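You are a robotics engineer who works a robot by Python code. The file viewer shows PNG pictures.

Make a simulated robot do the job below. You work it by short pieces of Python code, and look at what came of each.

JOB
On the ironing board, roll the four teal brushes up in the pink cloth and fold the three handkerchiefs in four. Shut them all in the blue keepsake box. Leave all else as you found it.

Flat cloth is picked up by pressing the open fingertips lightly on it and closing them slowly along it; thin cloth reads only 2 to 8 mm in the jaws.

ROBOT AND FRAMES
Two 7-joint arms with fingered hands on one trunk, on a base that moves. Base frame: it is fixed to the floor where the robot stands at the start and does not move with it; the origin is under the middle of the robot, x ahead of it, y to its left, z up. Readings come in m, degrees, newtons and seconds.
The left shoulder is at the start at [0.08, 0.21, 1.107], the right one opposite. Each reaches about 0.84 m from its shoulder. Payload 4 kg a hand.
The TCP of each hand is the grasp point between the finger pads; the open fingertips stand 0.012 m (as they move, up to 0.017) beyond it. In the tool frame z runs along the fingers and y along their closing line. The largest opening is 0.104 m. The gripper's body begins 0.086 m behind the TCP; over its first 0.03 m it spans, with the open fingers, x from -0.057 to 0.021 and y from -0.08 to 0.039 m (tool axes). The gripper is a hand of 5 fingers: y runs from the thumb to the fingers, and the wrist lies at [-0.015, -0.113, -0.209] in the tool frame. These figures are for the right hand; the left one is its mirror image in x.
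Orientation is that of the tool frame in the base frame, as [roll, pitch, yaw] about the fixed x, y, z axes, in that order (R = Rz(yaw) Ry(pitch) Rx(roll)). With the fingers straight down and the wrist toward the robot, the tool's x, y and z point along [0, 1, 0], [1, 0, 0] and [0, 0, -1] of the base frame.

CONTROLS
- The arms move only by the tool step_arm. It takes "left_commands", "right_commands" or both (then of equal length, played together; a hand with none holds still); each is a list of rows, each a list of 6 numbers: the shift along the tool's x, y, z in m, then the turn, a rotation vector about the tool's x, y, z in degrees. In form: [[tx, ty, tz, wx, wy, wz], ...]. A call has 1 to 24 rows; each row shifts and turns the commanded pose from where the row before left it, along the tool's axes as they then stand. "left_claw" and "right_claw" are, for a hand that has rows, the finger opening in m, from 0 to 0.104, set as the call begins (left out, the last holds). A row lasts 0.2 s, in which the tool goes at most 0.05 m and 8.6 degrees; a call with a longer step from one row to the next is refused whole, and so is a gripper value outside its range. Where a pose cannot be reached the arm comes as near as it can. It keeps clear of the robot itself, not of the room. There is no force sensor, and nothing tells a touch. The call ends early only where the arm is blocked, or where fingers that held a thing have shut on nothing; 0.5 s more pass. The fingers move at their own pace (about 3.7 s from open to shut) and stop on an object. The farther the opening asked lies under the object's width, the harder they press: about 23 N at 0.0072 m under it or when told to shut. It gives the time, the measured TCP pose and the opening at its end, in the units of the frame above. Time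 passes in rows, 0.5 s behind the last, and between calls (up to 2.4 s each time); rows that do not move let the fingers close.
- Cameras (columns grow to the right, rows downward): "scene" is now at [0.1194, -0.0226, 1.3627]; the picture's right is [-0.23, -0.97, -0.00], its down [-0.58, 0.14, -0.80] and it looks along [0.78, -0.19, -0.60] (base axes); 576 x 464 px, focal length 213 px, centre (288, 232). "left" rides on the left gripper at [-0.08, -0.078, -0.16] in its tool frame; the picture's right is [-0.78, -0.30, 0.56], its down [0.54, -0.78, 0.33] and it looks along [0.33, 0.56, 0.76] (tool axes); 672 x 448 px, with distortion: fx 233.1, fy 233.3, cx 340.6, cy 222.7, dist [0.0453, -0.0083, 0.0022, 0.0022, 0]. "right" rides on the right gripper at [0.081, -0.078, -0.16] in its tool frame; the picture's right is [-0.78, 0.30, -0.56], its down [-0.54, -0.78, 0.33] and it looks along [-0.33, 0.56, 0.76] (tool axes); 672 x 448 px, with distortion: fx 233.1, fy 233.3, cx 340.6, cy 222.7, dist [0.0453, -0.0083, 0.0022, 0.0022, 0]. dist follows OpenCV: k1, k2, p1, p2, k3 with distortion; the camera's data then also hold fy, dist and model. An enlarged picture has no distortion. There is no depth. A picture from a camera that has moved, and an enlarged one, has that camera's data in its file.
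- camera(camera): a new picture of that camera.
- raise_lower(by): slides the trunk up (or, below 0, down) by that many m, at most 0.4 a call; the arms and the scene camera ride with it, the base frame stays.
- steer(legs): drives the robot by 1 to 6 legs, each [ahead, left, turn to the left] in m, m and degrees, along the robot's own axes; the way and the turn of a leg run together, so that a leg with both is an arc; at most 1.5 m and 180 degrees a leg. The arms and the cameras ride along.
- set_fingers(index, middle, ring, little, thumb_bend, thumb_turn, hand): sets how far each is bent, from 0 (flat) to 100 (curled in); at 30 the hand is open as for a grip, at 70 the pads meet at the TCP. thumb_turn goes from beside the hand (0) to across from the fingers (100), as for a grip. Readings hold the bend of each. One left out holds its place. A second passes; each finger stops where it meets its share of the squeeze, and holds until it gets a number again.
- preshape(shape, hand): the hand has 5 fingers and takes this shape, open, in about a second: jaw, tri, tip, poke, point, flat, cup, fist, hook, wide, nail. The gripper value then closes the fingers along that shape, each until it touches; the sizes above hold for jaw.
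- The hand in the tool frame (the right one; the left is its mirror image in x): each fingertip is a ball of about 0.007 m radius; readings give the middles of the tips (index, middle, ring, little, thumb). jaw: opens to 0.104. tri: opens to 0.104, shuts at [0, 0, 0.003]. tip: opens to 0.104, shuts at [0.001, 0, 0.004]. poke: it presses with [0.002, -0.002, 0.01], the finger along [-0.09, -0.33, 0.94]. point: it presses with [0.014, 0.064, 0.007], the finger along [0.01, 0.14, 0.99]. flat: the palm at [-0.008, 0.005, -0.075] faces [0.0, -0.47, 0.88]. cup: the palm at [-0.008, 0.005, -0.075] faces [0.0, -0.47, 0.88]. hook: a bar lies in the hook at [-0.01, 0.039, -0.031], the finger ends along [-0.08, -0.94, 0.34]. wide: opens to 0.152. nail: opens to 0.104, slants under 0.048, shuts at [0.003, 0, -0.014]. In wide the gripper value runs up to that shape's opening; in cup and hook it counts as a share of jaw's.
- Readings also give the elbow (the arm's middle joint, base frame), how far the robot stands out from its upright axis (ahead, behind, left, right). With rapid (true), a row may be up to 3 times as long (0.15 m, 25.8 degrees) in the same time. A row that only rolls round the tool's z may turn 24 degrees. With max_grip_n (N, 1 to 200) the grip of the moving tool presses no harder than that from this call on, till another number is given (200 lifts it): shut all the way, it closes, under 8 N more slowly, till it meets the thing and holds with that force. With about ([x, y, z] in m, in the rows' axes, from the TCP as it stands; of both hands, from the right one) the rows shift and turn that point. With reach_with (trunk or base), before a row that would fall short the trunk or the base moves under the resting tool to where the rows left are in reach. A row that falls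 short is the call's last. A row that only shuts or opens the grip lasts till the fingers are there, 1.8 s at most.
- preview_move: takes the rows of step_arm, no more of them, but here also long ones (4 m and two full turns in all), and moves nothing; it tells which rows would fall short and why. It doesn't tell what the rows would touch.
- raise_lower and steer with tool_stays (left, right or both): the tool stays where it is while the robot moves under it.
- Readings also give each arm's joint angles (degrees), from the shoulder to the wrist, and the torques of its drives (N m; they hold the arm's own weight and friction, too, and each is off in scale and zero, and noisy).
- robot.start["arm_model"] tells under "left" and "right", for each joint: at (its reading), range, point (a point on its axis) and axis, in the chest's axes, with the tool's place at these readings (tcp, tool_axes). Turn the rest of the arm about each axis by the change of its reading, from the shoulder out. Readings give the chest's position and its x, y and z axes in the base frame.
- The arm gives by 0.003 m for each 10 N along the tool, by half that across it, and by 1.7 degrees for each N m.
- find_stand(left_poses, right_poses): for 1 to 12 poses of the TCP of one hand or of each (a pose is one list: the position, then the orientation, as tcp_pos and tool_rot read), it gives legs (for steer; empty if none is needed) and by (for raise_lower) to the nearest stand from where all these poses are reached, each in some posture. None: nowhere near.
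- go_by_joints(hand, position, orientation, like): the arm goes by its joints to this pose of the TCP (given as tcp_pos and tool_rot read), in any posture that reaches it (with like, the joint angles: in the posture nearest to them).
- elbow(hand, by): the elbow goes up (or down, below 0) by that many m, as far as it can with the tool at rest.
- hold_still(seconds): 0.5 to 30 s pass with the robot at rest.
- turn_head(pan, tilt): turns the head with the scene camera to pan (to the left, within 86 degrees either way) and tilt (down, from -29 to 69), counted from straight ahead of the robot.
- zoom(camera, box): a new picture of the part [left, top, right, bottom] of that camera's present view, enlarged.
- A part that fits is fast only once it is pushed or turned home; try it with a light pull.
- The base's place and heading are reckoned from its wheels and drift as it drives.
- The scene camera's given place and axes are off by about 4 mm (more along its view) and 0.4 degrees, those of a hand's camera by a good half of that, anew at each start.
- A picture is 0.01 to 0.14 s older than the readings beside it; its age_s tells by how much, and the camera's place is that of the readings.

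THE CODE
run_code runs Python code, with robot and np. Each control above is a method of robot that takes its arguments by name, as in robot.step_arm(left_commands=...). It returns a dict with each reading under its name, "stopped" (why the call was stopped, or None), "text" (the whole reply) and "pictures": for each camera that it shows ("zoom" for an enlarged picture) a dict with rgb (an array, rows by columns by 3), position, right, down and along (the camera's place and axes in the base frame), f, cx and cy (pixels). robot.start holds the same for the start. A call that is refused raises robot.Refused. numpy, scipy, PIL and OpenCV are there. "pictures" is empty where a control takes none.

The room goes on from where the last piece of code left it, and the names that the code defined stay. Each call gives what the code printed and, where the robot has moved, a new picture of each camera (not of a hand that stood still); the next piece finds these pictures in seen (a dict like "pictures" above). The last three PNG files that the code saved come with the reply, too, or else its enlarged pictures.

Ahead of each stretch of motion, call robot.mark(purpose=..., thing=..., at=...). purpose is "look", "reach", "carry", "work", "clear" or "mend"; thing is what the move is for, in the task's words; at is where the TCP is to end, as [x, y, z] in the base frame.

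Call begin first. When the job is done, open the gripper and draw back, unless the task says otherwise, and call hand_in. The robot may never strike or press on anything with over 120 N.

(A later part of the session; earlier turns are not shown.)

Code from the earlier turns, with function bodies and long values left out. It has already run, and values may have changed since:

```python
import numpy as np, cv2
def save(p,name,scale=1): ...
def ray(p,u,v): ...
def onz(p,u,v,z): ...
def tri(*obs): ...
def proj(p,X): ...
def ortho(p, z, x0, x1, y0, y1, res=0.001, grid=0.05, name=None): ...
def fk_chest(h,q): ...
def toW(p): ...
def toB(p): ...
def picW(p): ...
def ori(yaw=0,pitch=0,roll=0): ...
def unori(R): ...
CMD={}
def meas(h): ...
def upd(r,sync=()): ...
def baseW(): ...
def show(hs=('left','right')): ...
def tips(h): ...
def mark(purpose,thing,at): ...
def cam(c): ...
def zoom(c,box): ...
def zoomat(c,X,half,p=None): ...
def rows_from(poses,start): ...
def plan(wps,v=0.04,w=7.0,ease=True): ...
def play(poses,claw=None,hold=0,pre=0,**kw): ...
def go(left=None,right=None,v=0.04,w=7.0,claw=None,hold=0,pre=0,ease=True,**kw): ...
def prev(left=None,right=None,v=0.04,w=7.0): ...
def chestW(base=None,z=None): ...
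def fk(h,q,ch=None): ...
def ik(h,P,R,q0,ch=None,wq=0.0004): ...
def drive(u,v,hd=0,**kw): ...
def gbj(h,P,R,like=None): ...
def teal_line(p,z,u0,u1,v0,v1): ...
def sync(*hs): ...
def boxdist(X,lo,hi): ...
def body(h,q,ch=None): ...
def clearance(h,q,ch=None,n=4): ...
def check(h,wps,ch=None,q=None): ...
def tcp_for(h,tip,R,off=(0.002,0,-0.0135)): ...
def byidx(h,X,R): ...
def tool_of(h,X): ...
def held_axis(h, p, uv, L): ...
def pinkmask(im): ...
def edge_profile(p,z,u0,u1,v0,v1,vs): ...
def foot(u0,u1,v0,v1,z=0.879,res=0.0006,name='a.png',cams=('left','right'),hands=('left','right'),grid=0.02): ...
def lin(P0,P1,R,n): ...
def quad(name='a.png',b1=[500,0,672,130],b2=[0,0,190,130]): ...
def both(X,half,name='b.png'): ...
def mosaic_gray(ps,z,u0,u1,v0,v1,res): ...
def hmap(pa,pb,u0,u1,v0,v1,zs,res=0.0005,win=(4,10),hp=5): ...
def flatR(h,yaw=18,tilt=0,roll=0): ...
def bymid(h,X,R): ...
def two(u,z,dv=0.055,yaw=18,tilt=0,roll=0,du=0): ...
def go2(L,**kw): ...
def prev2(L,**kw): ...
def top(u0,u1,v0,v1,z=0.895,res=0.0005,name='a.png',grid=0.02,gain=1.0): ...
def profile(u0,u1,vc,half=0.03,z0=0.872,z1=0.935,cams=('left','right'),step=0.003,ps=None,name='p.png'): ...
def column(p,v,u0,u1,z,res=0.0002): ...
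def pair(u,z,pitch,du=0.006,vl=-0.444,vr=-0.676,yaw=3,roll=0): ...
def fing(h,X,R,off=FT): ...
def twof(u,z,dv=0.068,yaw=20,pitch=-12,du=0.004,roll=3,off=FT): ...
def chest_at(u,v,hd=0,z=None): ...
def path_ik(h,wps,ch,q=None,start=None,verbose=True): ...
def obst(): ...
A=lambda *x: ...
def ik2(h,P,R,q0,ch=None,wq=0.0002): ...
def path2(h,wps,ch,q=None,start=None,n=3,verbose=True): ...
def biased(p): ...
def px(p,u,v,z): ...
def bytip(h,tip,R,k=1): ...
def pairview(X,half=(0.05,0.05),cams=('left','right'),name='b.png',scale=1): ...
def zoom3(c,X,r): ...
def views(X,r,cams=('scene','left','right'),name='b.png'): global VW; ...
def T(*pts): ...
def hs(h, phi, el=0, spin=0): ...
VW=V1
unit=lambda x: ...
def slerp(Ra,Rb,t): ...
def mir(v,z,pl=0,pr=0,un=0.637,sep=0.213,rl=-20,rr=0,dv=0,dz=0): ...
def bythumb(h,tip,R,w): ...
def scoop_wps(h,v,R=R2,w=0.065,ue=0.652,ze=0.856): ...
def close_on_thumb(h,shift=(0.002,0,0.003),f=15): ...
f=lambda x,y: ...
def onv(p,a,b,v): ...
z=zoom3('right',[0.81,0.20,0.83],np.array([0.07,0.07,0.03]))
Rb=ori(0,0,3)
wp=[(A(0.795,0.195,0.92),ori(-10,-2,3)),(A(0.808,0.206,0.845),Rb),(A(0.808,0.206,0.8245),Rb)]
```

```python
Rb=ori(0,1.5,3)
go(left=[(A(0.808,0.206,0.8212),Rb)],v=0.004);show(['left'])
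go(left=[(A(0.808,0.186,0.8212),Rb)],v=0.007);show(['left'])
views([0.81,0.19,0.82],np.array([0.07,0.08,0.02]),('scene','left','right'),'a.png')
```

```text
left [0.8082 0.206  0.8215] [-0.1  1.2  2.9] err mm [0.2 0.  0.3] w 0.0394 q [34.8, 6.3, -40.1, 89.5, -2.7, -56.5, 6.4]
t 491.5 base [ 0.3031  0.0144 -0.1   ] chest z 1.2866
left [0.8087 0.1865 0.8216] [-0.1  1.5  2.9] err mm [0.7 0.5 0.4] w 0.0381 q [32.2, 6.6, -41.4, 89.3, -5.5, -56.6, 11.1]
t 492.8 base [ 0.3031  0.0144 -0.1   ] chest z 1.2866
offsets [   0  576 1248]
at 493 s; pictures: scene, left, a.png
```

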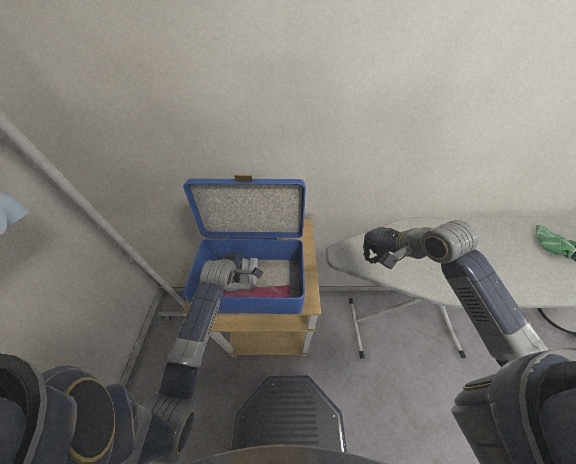

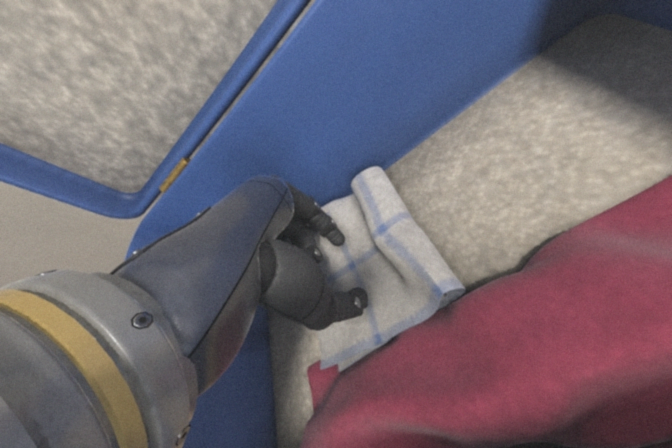

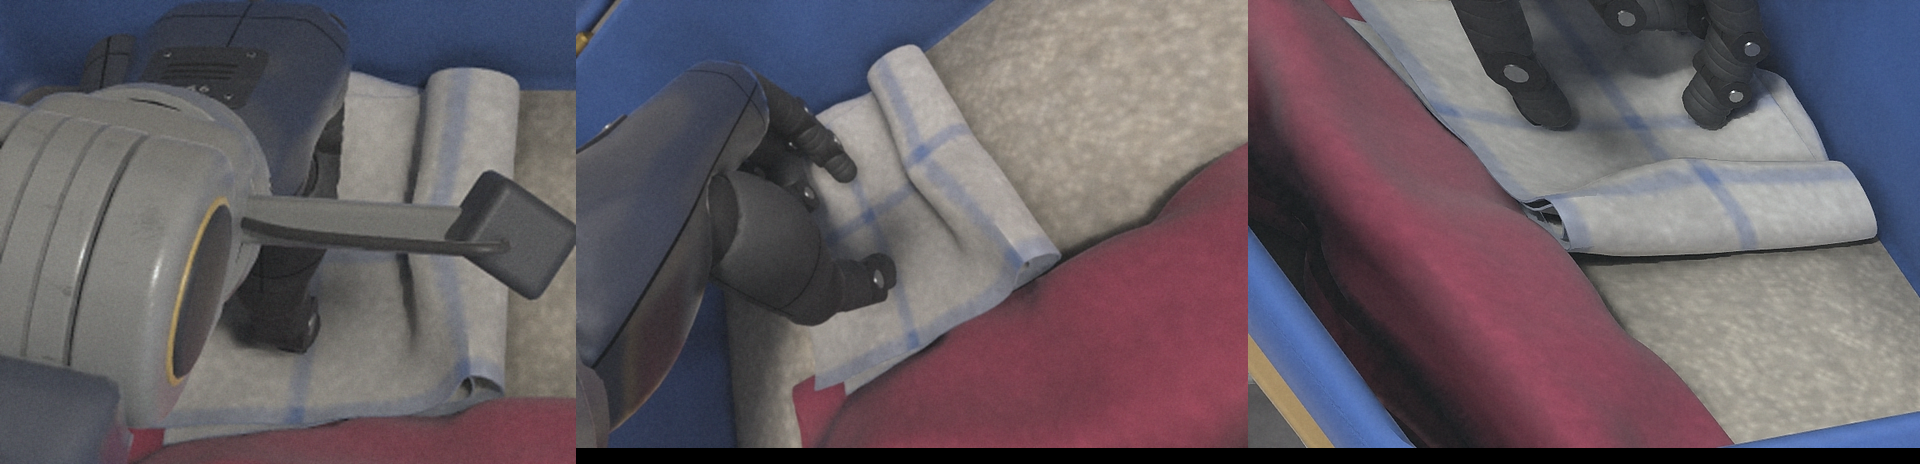

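```python
go(left=[(A(0.805,0.238,0.8212),ori(0,1.5,6))],v=0.012);show(['left'])
wp=[(A(0.803,0.232,0.855),ori(-12,3,6)),(A(0.803,0.195,0.885),ori(-55,8,8)),(A(0.805,0.185,0.875),ori(-85,12,6))]
path2('left',wp,None,start=CMD['left'],n=2);r=prev(left=wp)
```

```text
left [0.805  0.2378 0.8213] [0.1 1.3 6. ] err mm [ 0.  -0.2  0.1] w 0.0394 q [36.9, 5.3, -37.7, 90.1, -3.3, -56.0, 1.0]
t 494.6 base [ 0.3031  0.0144 -0.1   ] chest z 1.2866
   left [0.803 0.232 0.855] e 0.0 margin 52 q [ 40.   6. -37.  95.   9. -60. -17.] el [0.39 0.24 0.99] [(0.02, 'hand', 'bback')]
   left [0.803 0.195 0.885] e 0.0 margin 41 q [ 44.  15. -37.  90.  45. -74. -65.] el [0.42 0.27 0.99] [(0.018, 'hand', 'lid0')]
   left [0.805 0.185 0.875] e 0.0 margin 30 q [ 42.  32. -43.  68.  70. -85. -90.] el [0.49 0.33 1.03] [(0.014, 'hand', 'lid0')]
14 rows; every row is in reach
left fingertips at the last pose, as now bent (base frame): [[0.82, 0.078, 0.876], [0.824, 0.118, 0.92], [0.839, 0.124, 0.929], [0.85, 0.128, 0.937], [0.82, 0.132, 0.866]]
at 495 s; pictures: scene, left
```

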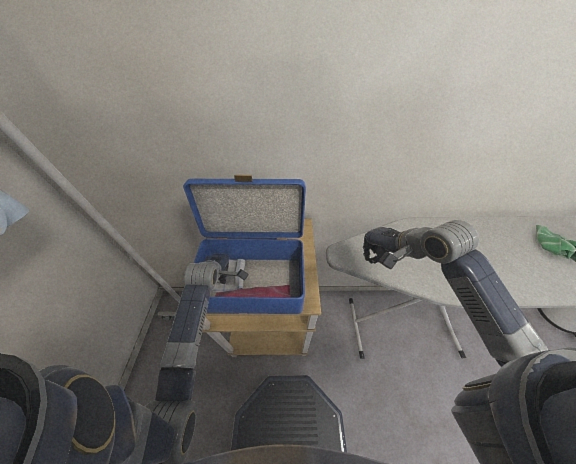

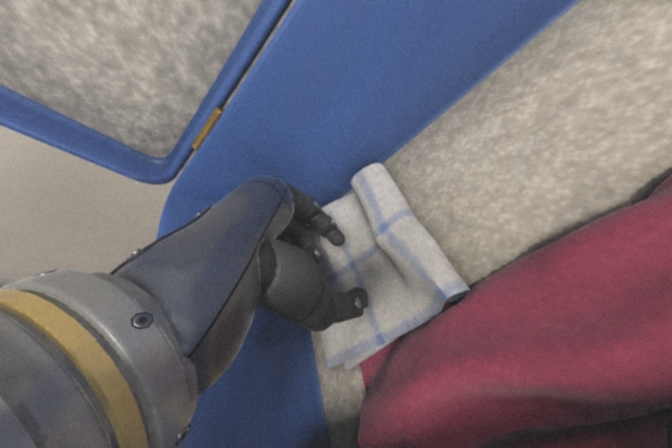

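```python
mark('mend','white handkerchief',A(0.805,0.185,0.83))
go(left=wp,w=7,claw={'left':0.045});show(['left'])
views([0.81,0.20,0.825],np.array([0.065,0.06,0.02]),('scene','left','right'),'a.png')
```

```text
left [0.8053 0.1854 0.8745] [-84.9  12.2   6. ] err mm [ 0.3  0.4 -0.5] w 0.0446 q [41.3, 31.1, -40.2, 68.3, 68.7, -86.3, -90.9]
t 498.0 base [ 0.3031  0.0144 -0.1   ] chest z 1.2872
offsets [   0  576 1248]
at 498 s; pictures: scene, left, a.png
```

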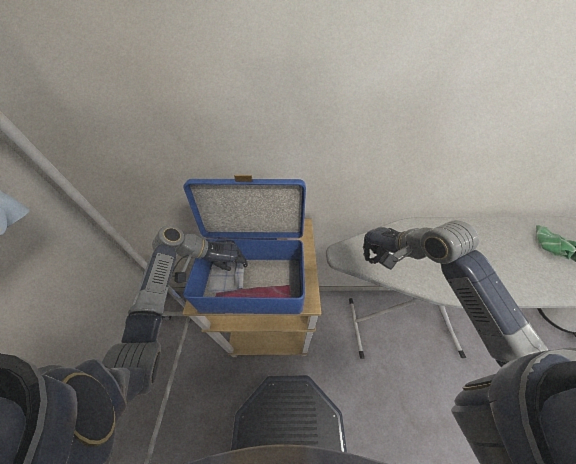

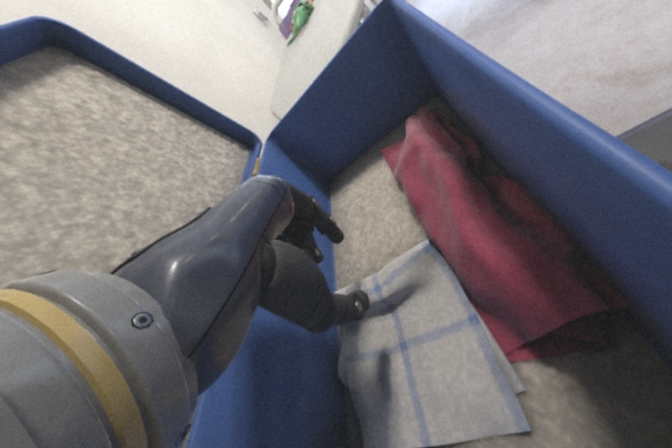

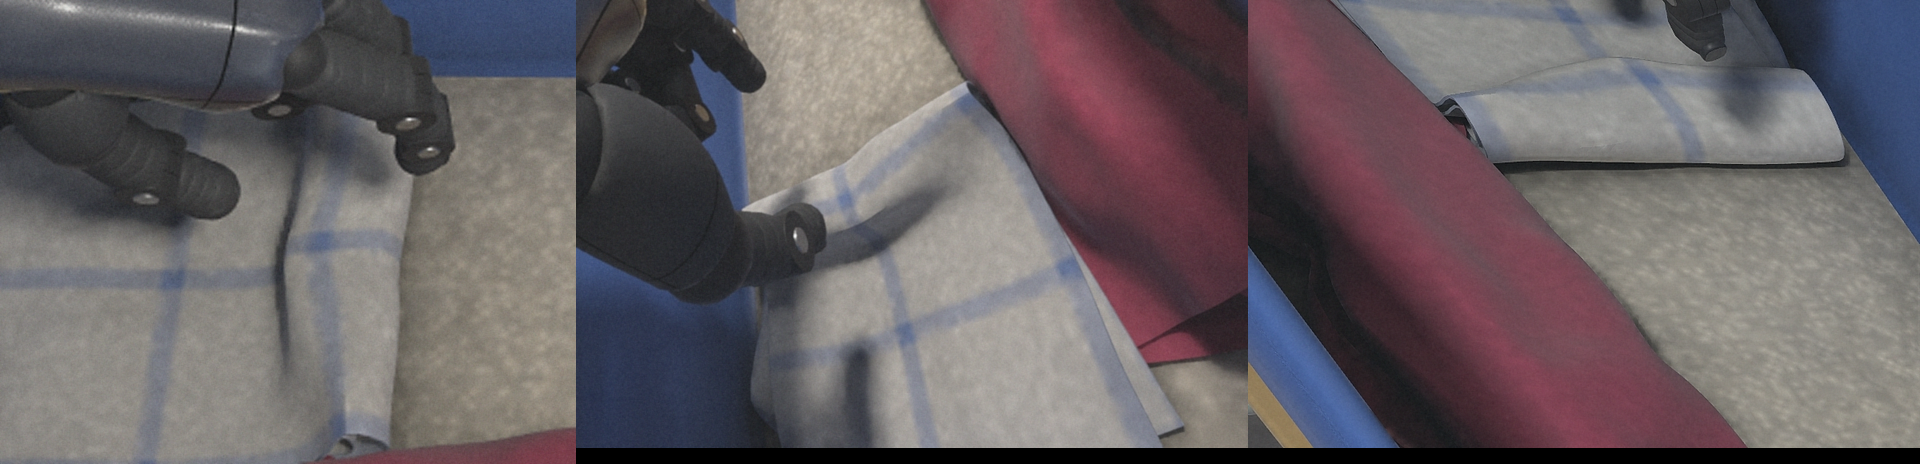

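```python
print('top stripe',T((318,240),(847,203),(1645,78)),'valley',T((280,279),(880,243)),'x',T((174,280),(906,333)))
print('right side',onv(VW[0][2],1693-1248,160,0.175),onz(VW[0][0],405,245,0.82).round(3))
```

```text
top stripe (array([0.8091, 0.1919, 0.829 ]), 0.0016) valley (array([0.8063, 0.2049, 0.8132]), 0.0002) x (array([0.807 , 0.2362, 0.81  ]), 0.0009)
right side [0.8134 0.175  0.8125] [0.813 0.169 0.82 ]
at 498 s; pictures: none, as the robot has not moved
```

```python
Rb=ori(-88,10,6)
go(left=[(A(0.806,0.185,0.8275),Rb)],v=0.012);show(['left']);print(tips('left')[[0,4]].round(4))
play({'left':lin(A(0.806,0.185,0.8275),A(0.806,0.192,0.8245),Rb,7)},claw={'left':0.0},hold=3,max_grip_n=15);show(['left']);print(tips('left')[[0,4]].round(4))
views([0.81,0.20,0.825],np.array([0.065,0.06,0.02]),('scene','left','right'),'a.png')
```

```text
left [0.8067 0.185  0.8268] [-87.9  10.    5.7] err mm [ 0.7  0.  -0.7] w 0.0446 q [38.0, 32.1, -40.9, 58.7, 68.1, -82.7, -98.7]
t 499.5 base [ 0.3031  0.0144 -0.1   ] chest z 1.2872
[[0.8081 0.1544 0.8282]
 [0.8061 0.2144 0.8188]]
left [0.8067 0.1926 0.8237] [-87.9  10.    5.8] err mm [ 0.7  0.6 -0.8] w 0.0 q [38.5, 32.4, -40.6, 57.5, 68.2, -83.0, -100.0]
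t 502.0 base [ 0.3031  0.0144 -0.1   ] chest z 1.2872
[[0.8058 0.1872 0.8202]
 [0.8067 0.2004 0.8176]]
offsets [   0  576 1248]
at 502 s; pictures: scene, left, a.png
```

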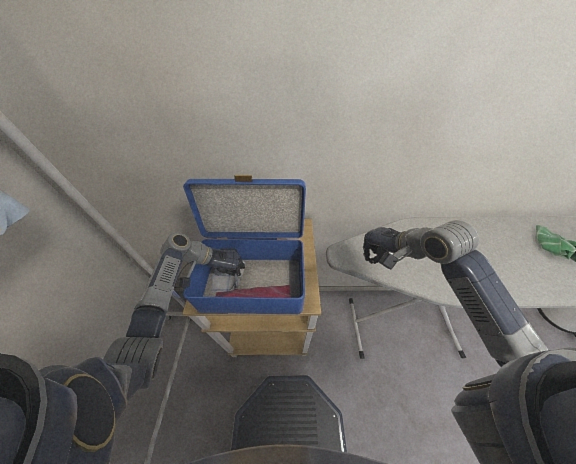

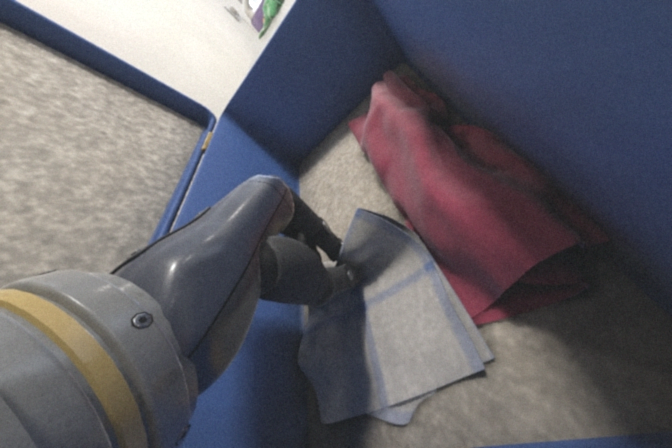

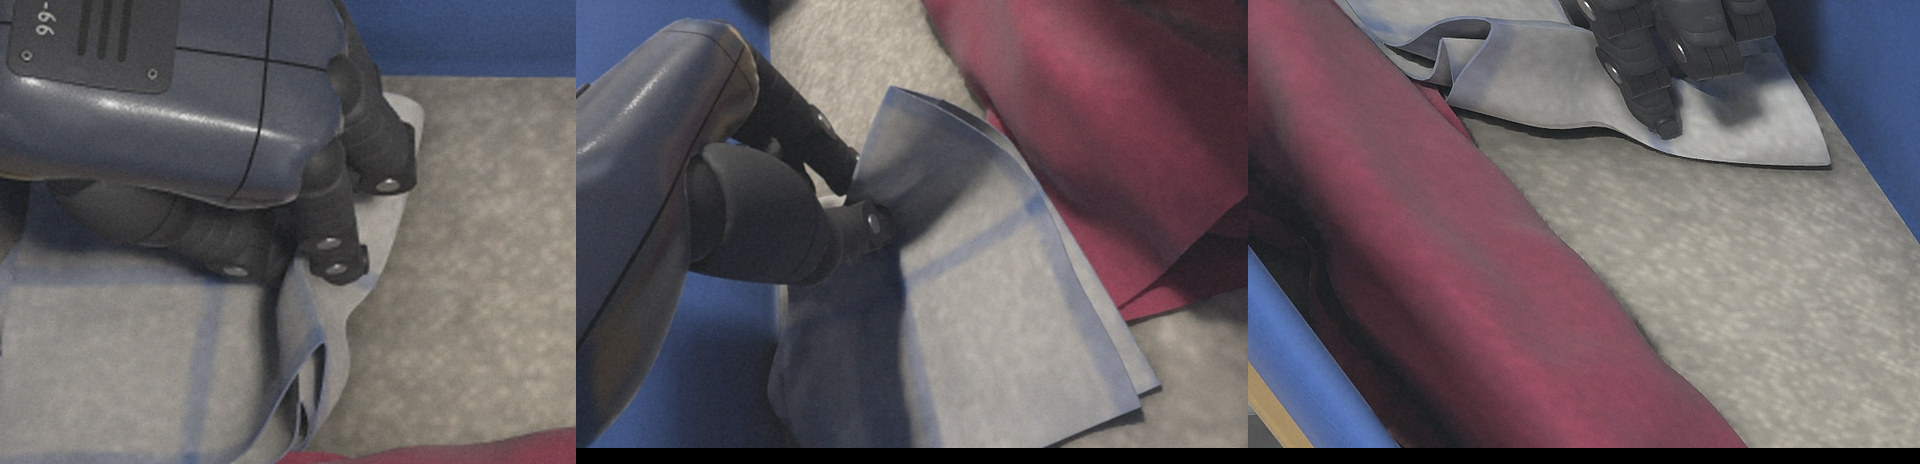

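```python
wp=[(A(0.80,0.20,0.87),ori(-88,10,6)),(A(0.795,0.215,0.945),ori(-88,8,4))]
path2('left',wp,None,start=CMD['left'],n=1);r=prev(left=wp)
go(left=wp,v=0.015);show(['left'])
views([0.795,0.215,0.885],np.array([0.075,0.05,0.065]),('scene','left','right'),'a.png')
```

```text
left [0.8  0.2  0.87] e 0.0 margin 30 q [ 46.  35. -50.  66.  73. -85. -93.] el [0.49 0.35 1.04] [(0.02, 'hand', 'bback')]
   left [0.795 0.215 0.945] e 0.0 margin 30 q [ 54.  49. -65.  75.  87. -85. -80.] el [0.5  0.41 1.08] [(0.027, 'hand', 'lid0')]
5 rows; every row is in reach
left fingertips at the last pose, as now bent (base frame): [[0.811, 0.131, 0.941], [0.819, 0.146, 0.995], [0.834, 0.151, 1.003], [0.845, 0.152, 1.01], [0.813, 0.145, 0.939]]
left [0.7958 0.2153 0.9445] [-88.    8.2   4.2] err mm [ 0.8  0.3 -0.5] w 0.0 q [43.3, 38.2, -39.7, 75.2, 70.0, -98.1, -82.8]
t 504.5 base [ 0.3031  0.0144 -0.1   ] chest z 1.2867
offsets [   0  576 1248]
at 505 s; pictures: scene, left, a.png
```

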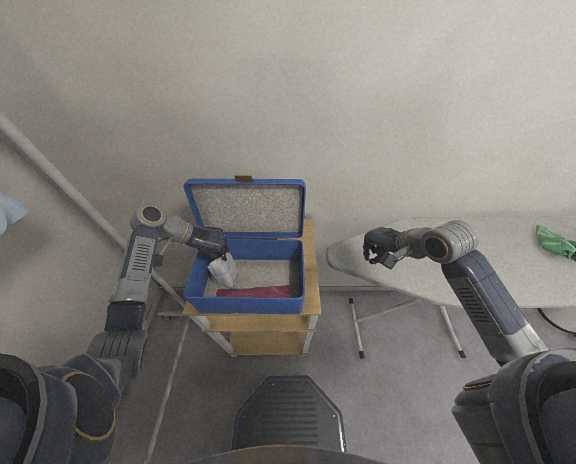

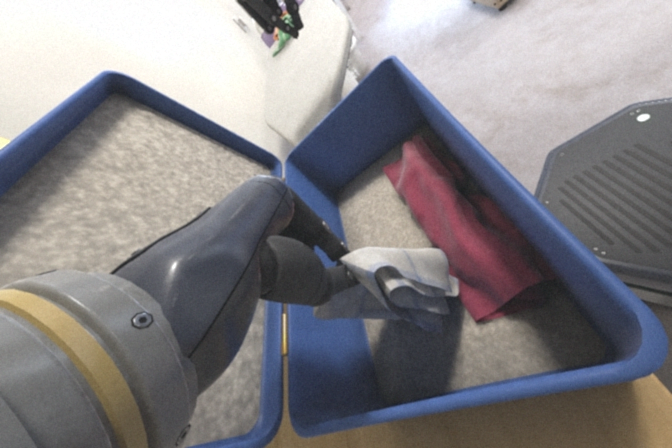

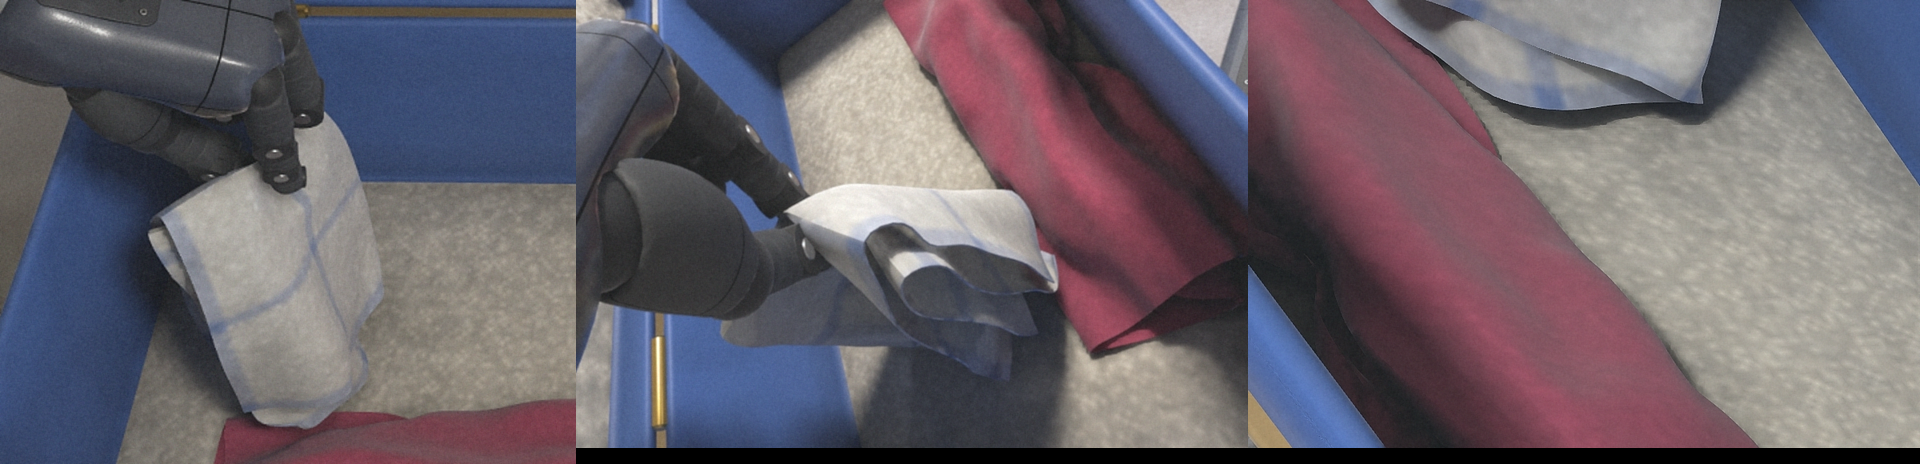

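```python
save(zoom('left',[300,230,480,350]),'a.png',1.5)
save(zoom3('scene',[0.79,0.225,0.88],np.array([0.05,0.035,0.06])),'b.png',1.6)
save(zoom('right',[0,0,210,140]),'c.png',1.5)
```

```text
at 506 s; pictures: a.png, b.png, c.png
```

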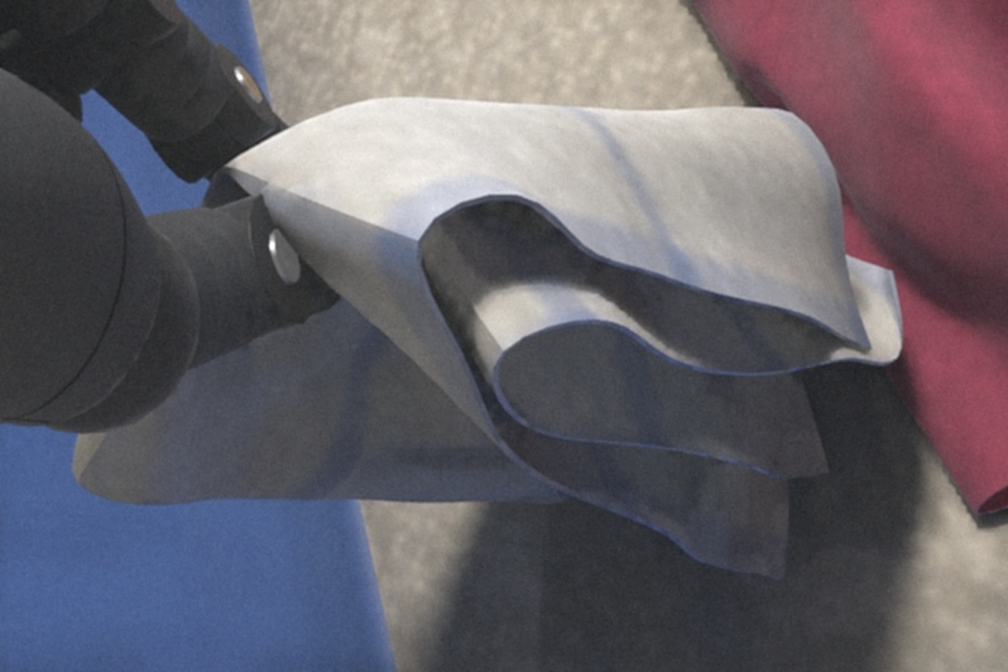

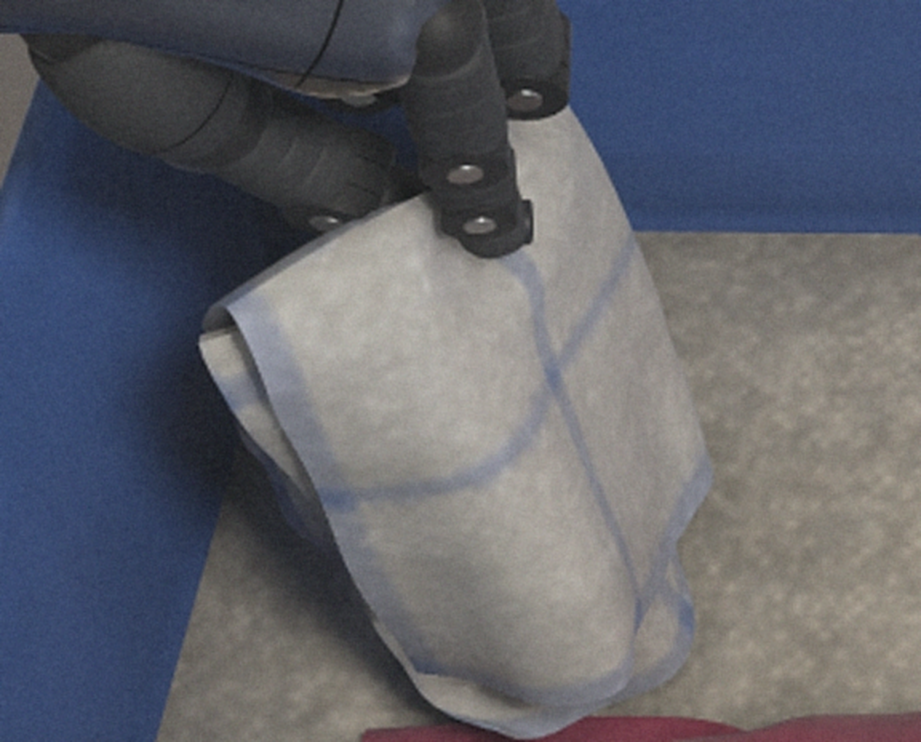

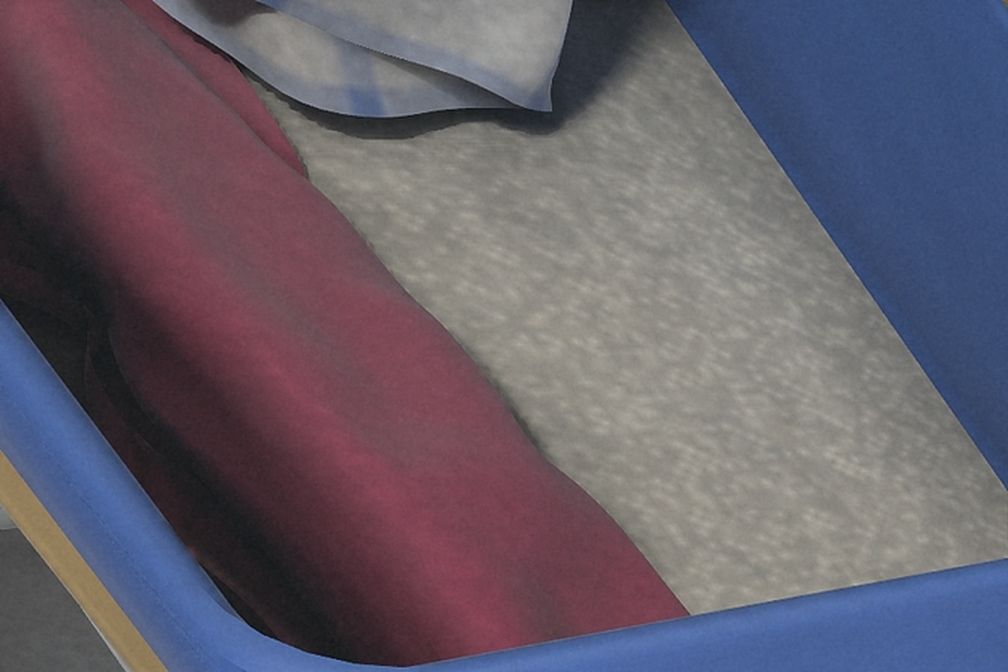

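```python
za=zoom('left',[300,230,480,350]);zb=zoom3('scene',[0.79,0.225,0.88],np.array([0.05,0.035,0.06]));zc=zoom('right',[0,0,210,140])
a_=lambda x,y:(za,x/1.5,y/1.5);b_=lambda x,y:(zb,x/1.6,y/1.6);c_=lambda x,y:(zc,x/1.5,y/1.5)
print('far tip',tri(b_(708,490),c_(552,110)),tri(b_(693,640),c_(552,110)))
print('inner stripe tip',tri(b_(685,610),c_(372,112)),tri(b_(560,730),c_(372,112)))
print('near outer tip',tri(a_(866,348),b_(415,671)))
print('near inner tip',tri(a_(893,270),b_(530,738)))
print('stripe near edge',tri(a_(688,280),b_(322,497)),'shoulder',tri(a_(490,196),b_(225,303)))
print(tips('left')[[0,4]].round(3))
```

```text
far tip (array([0.8107, 0.1919, 0.8215]), [0.0059, 0.0059]) (array([0.7966, 0.1929, 0.8142]), [0.0218, 0.0218])
inner stripe tip (array([0.7746, 0.1912, 0.8225]), [0.0005, 0.0005]) (array([0.7769, 0.2263, 0.7855]), [0.0106, 0.0106])
near outer tip (array([0.748 , 0.237 , 0.8489]), [0.0008, 0.0008])
near inner tip (array([0.7429, 0.2186, 0.8259]), [0.002, 0.002])
stripe near edge (array([0.7522, 0.2398, 0.9128]), [0.001, 0.001]) shoulder (array([0.7559, 0.2439, 0.9685]), [0.0052, 0.0052])
[[0.795 0.21  0.941]
 [0.796 0.223 0.939]]
at 506 s; pictures: 971_zoom.png, 973_zoom.png, 974_zoom.png
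```

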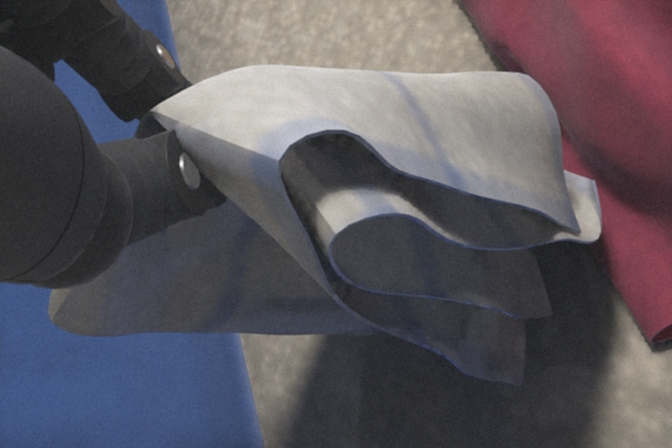

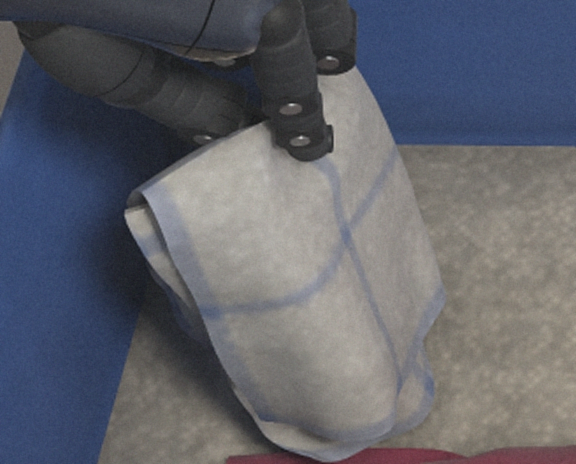

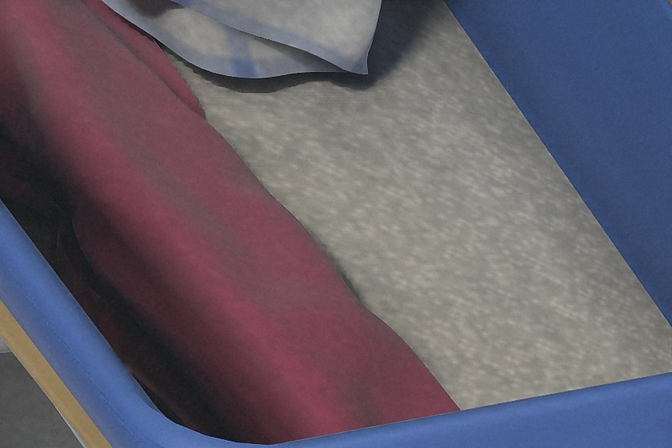

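```python
wp=[(A(0.802,0.245,0.95),ori(-88,-22,13))]
path2('left',wp,None,start=CMD['left'],n=2);r=prev(left=wp)
go(left=wp,v=0.015,w=6);show(['left'])
views([0.80,0.255,0.885],np.array([0.075,0.05,0.065]),('scene','left','right'),'a.png')
```

```text
left [0.802 0.245 0.95 ] e 0.0 margin 30 q [ 52.  55. -75.  89.  62. -85. -65.] el [0.52 0.43 1.11] [(0.026, 'hand', 'lid0')]
6 rows; every row is in reach
left fingertips at the last pose, as now bent (base frame): [[0.822, 0.163, 0.943], [0.817, 0.146, 1.005], [0.831, 0.143, 1.015], [0.841, 0.14, 1.023], [0.824, 0.175, 0.949]]
left [0.8029 0.2449 0.9498] [-88.2 -21.8  13. ] err mm [ 0.9 -0.1 -0.2] w 0.0 q [43.2, 41.2, -52.7, 89.4, 46.2, -97.6, -74.8]
t 507.7 base [ 0.3031  0.0144 -0.1   ] chest z 1.2864
offsets [   0  576 1248]
at 508 s; pictures: scene, left, a.png
```

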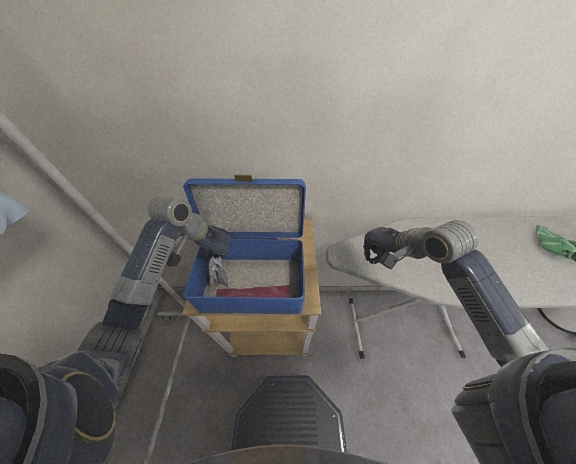

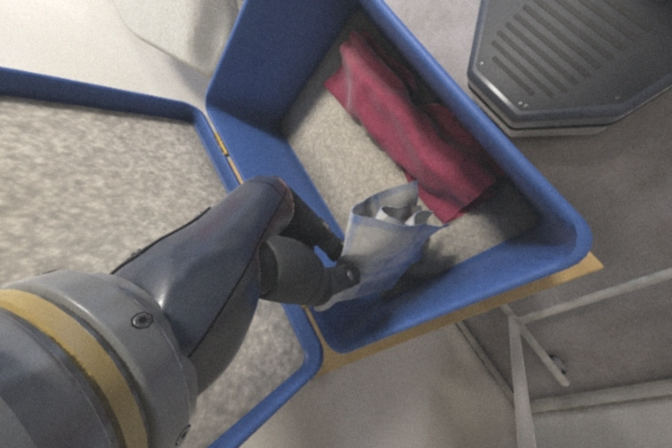

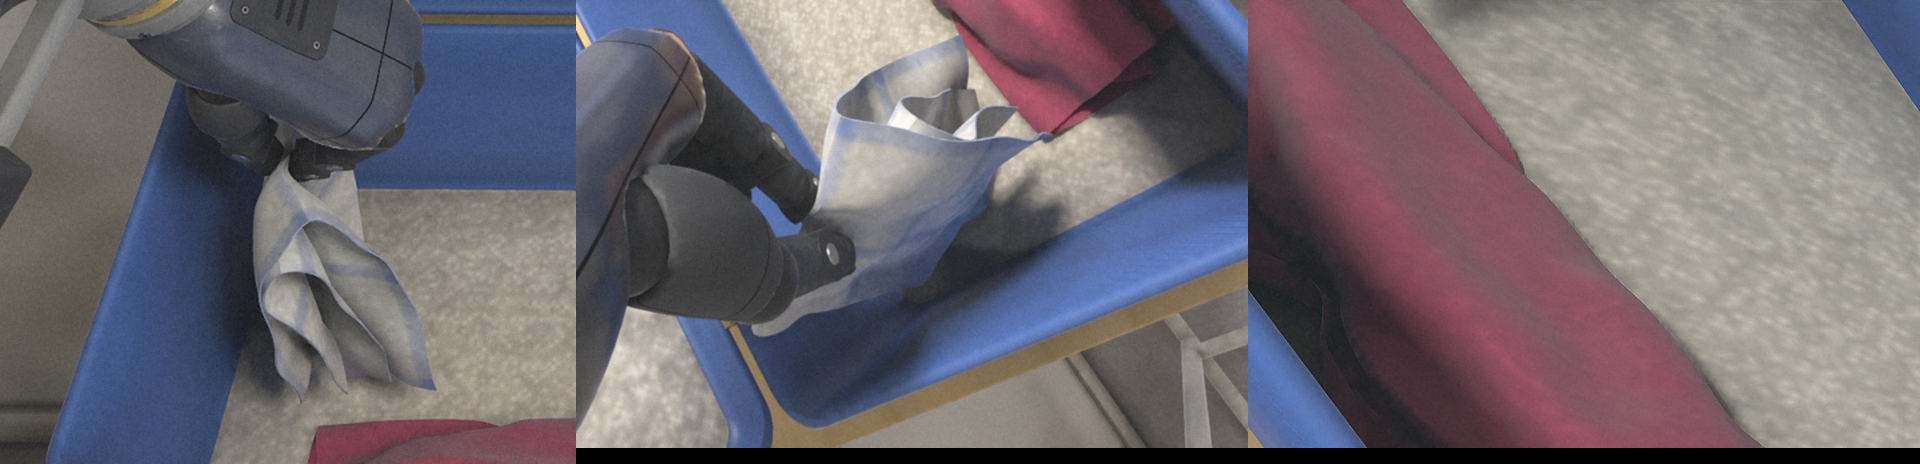

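```python
wp=[(A(0.802,0.25,0.95),ori(-88,12,9)),(A(0.803,0.258,0.945),ori(-88,0,11))]
path2('left',wp,None,start=CMD['left'],n=2);r=prev(left=wp)
go(left=wp,v=0.015,w=6);show(['left'])
views([0.80,0.255,0.885],np.array([0.075,0.05,0.065]),('scene','left'),'a.png')
```

```text
left [0.802 0.25  0.95 ] e 0.0 margin 30 q [ 59.  49. -64.  72.  92. -85. -89.] el [0.48 0.42 1.08] [(0.029, 'hand', 'lid0')]
   left [0.803 0.258 0.945] e 0.0 margin 33 q [ 60.  51. -69.  79.  82. -82. -83.] el [0.49 0.43 1.09] [(0.026, 'hand', 'lid0')]
11 rows; every row is in reach
left fingertips at the last pose, as now bent (base frame): [[0.824, 0.174, 0.94], [0.823, 0.181, 1.004], [0.837, 0.182, 1.014], [0.848, 0.182, 1.021], [0.826, 0.188, 0.94]]
left [0.8037 0.2587 0.9444] [-87.9   0.1  11. ] err mm [ 0.7  0.7 -0.6] w 0.0 q [47.9, 38.5, -41.6, 79.5, 63.6, -97.0, -87.3]
t 512.2 base [ 0.3031  0.0144 -0.1   ] chest z 1.2864
offsets [  0 576]
at 512 s; pictures: scene, right, left, a.png
```

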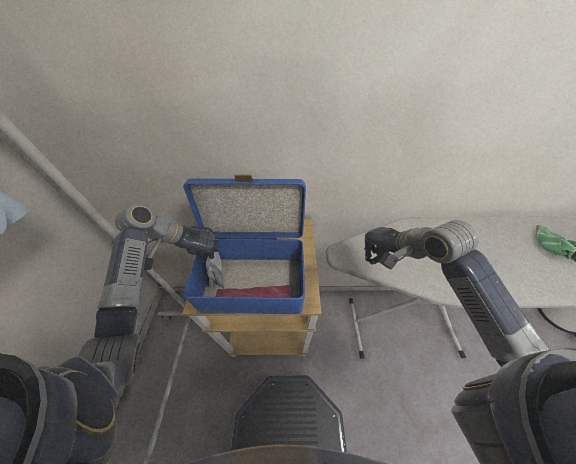

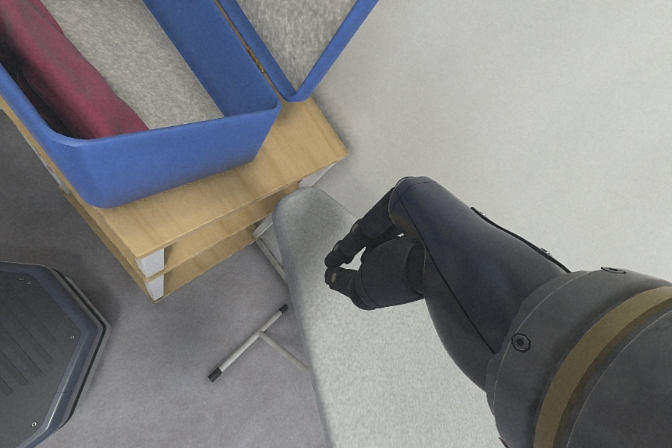

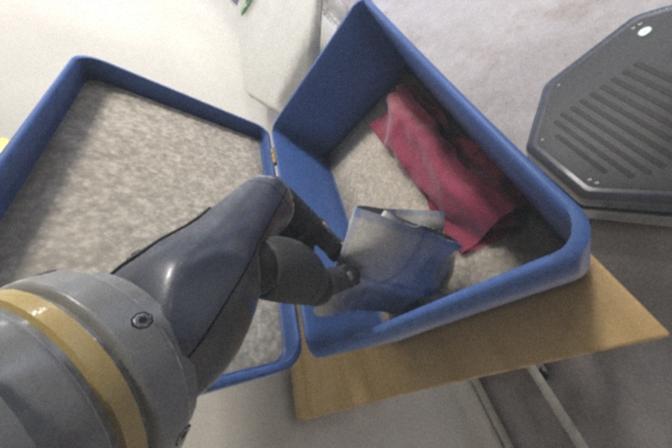

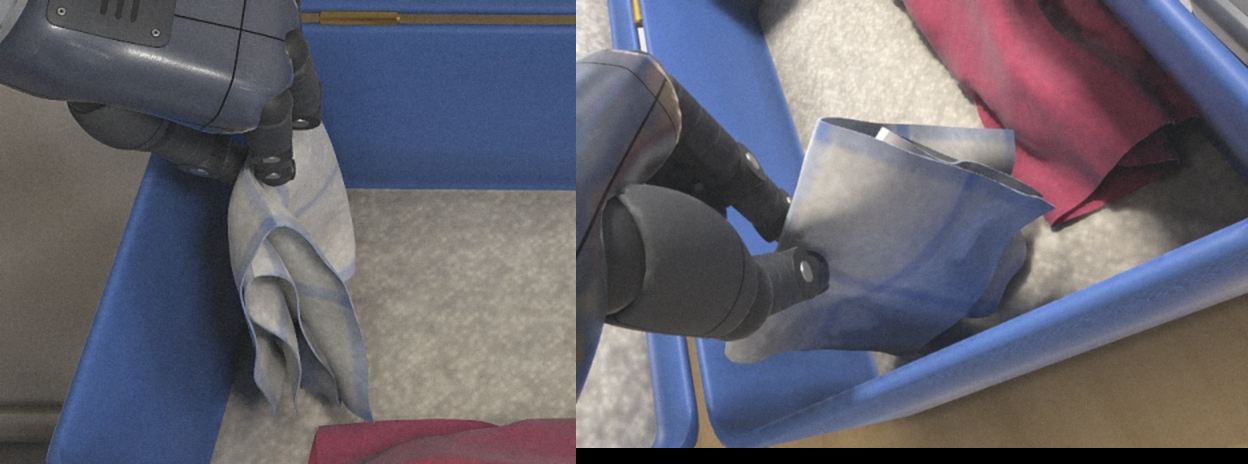

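```python
wp=[(A(0.803,0.255,0.932),ori(-88,-2,11)),(A(0.804,0.222,0.91),ori(-88,-8,10)),(A(0.805,0.19,0.885),ori(-88,-16,8))]
path2('left',wp,None,start=CMD['left'],n=1);r=prev(left=wp)
go(left=wp,v=0.014,w=6);show(['left'])
views([0.80,0.225,0.845],np.array([0.075,0.06,0.04]),('scene','left','right'),'a.png')
```

```text
left [0.803 0.255 0.932] e 0.0 margin 30 q [ 57.  46. -63.  79.  74. -85. -83.] el [0.49 0.41 1.07] [(0.022, 'hand', 'lid0')]
   left [0.804 0.222 0.91 ] e 0.0 margin 33 q [ 52.  45. -67.  81.  67. -82. -76.] el [0.5  0.4  1.07] [(0.019, 'hand', 'lid0')]
   left [0.805 0.19  0.885] e 0.0 margin 35 q [ 43.  46. -71.  79.  59. -80. -67.] el [0.53 0.38 1.07] [(0.016, 'hand', 'bback')]
5 rows; every row is in reach
left fingertips at the last pose, as now bent (base frame): [[0.82, 0.107, 0.879], [0.82, 0.096, 0.942], [0.835, 0.095, 0.951], [0.846, 0.093, 0.958], [0.821, 0.12, 0.883]]
left [0.8052 0.1895 0.8839] [-87.9 -16.    7.8] err mm [ 0.2 -0.5 -1.1] w 0.0 q [36.2, 36.5, -52.4, 79.2, 46.6, -88.5, -73.2]
t 515.1 base [ 0.3031  0.0144 -0.1   ] chest z 1.2871
offsets [   0  576 1248]
at 515 s; pictures: scene, left, a.png
```

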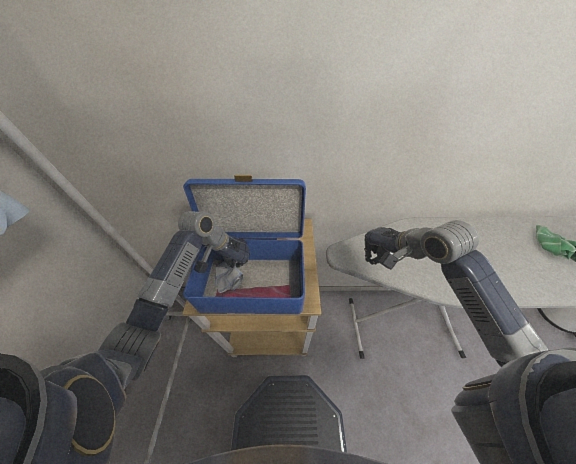

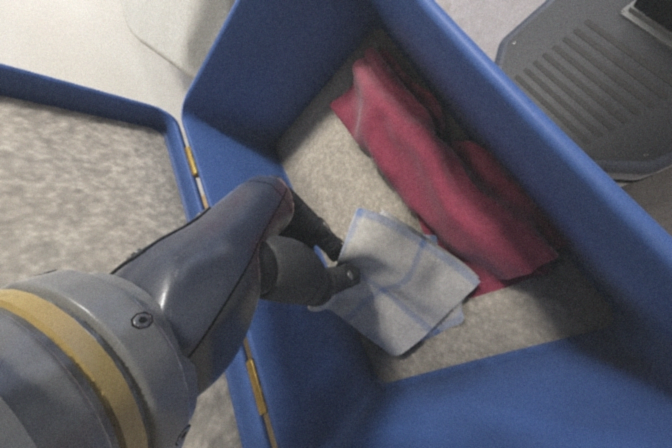

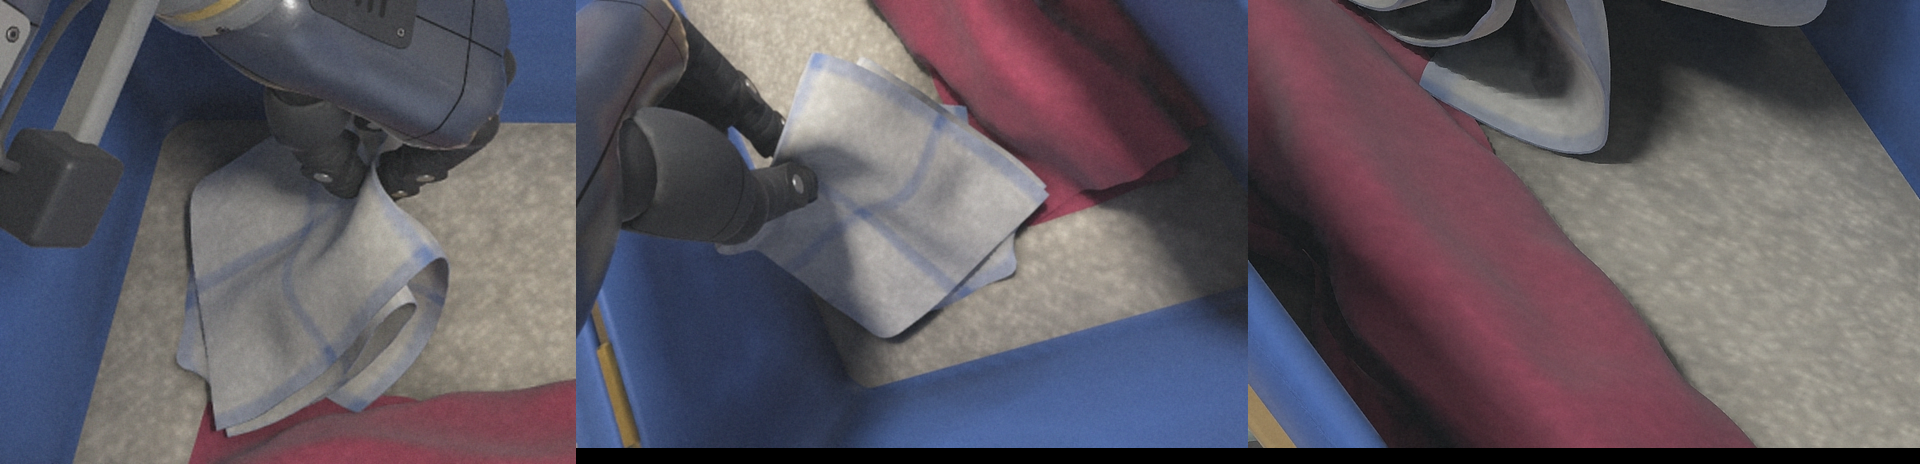

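```python
wp=[(A(0.807,0.15,0.855),ori(-90,-30,6)),(A(0.808,0.11,0.83),ori(-90,-44,5))]
path2('left',wp,None,start=CMD['left'],n=2);r=prev(left=wp)
```

```text
left [0.807 0.15  0.855] e 0.0 margin 30 q [ 25.  43. -64.  71.  41. -85. -59.] el [0.56 0.32 1.06] [(0.013, 'hand', 'bback')]
   left [0.808 0.11  0.83 ] e 0.0 margin 30 q [  7.  48. -67.  57.  36. -85. -48.] el [0.6  0.27 1.08] [(0.011, 'hand', 'bback')]
6 rows; every row is in reach
left fingertips at the last pose, as now bent (base frame): [[0.815, 0.03, 0.823], [0.815, -0.009, 0.874], [0.83, -0.015, 0.881], [0.841, -0.02, 0.886], [0.817, 0.04, 0.833]]
at 515 s; pictures: scene
```

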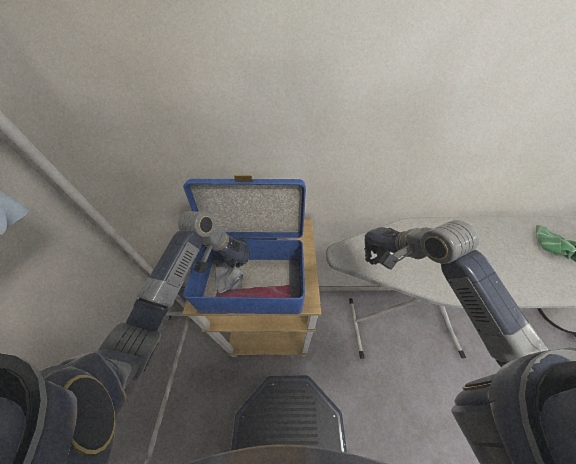

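```python
go(left=wp,v=0.012,w=5);show(['left']);print(tips('left').round(3))
views([0.81,0.16,0.825],np.array([0.075,0.08,0.02]),('scene','left','right'),'a.png')
```

```text
left [0.8089 0.1102 0.8287] [-90.2 -44.    5. ] err mm [ 0.9  0.2 -1.3] w 0.0 q [5.7, 45.3, -60.8, 57.7, 30.7, -86.7, -50.6]
t 518.4 base [ 0.3031  0.0144 -0.1   ] chest z 1.2871
[[0.808 0.11  0.822]
 [0.813 0.07  0.873]
 [0.828 0.066 0.881]
 [0.839 0.062 0.886]
 [0.809 0.12  0.831]]
offsets [   0  576 1248]
at 518 s; pictures: scene, left, a.png
```

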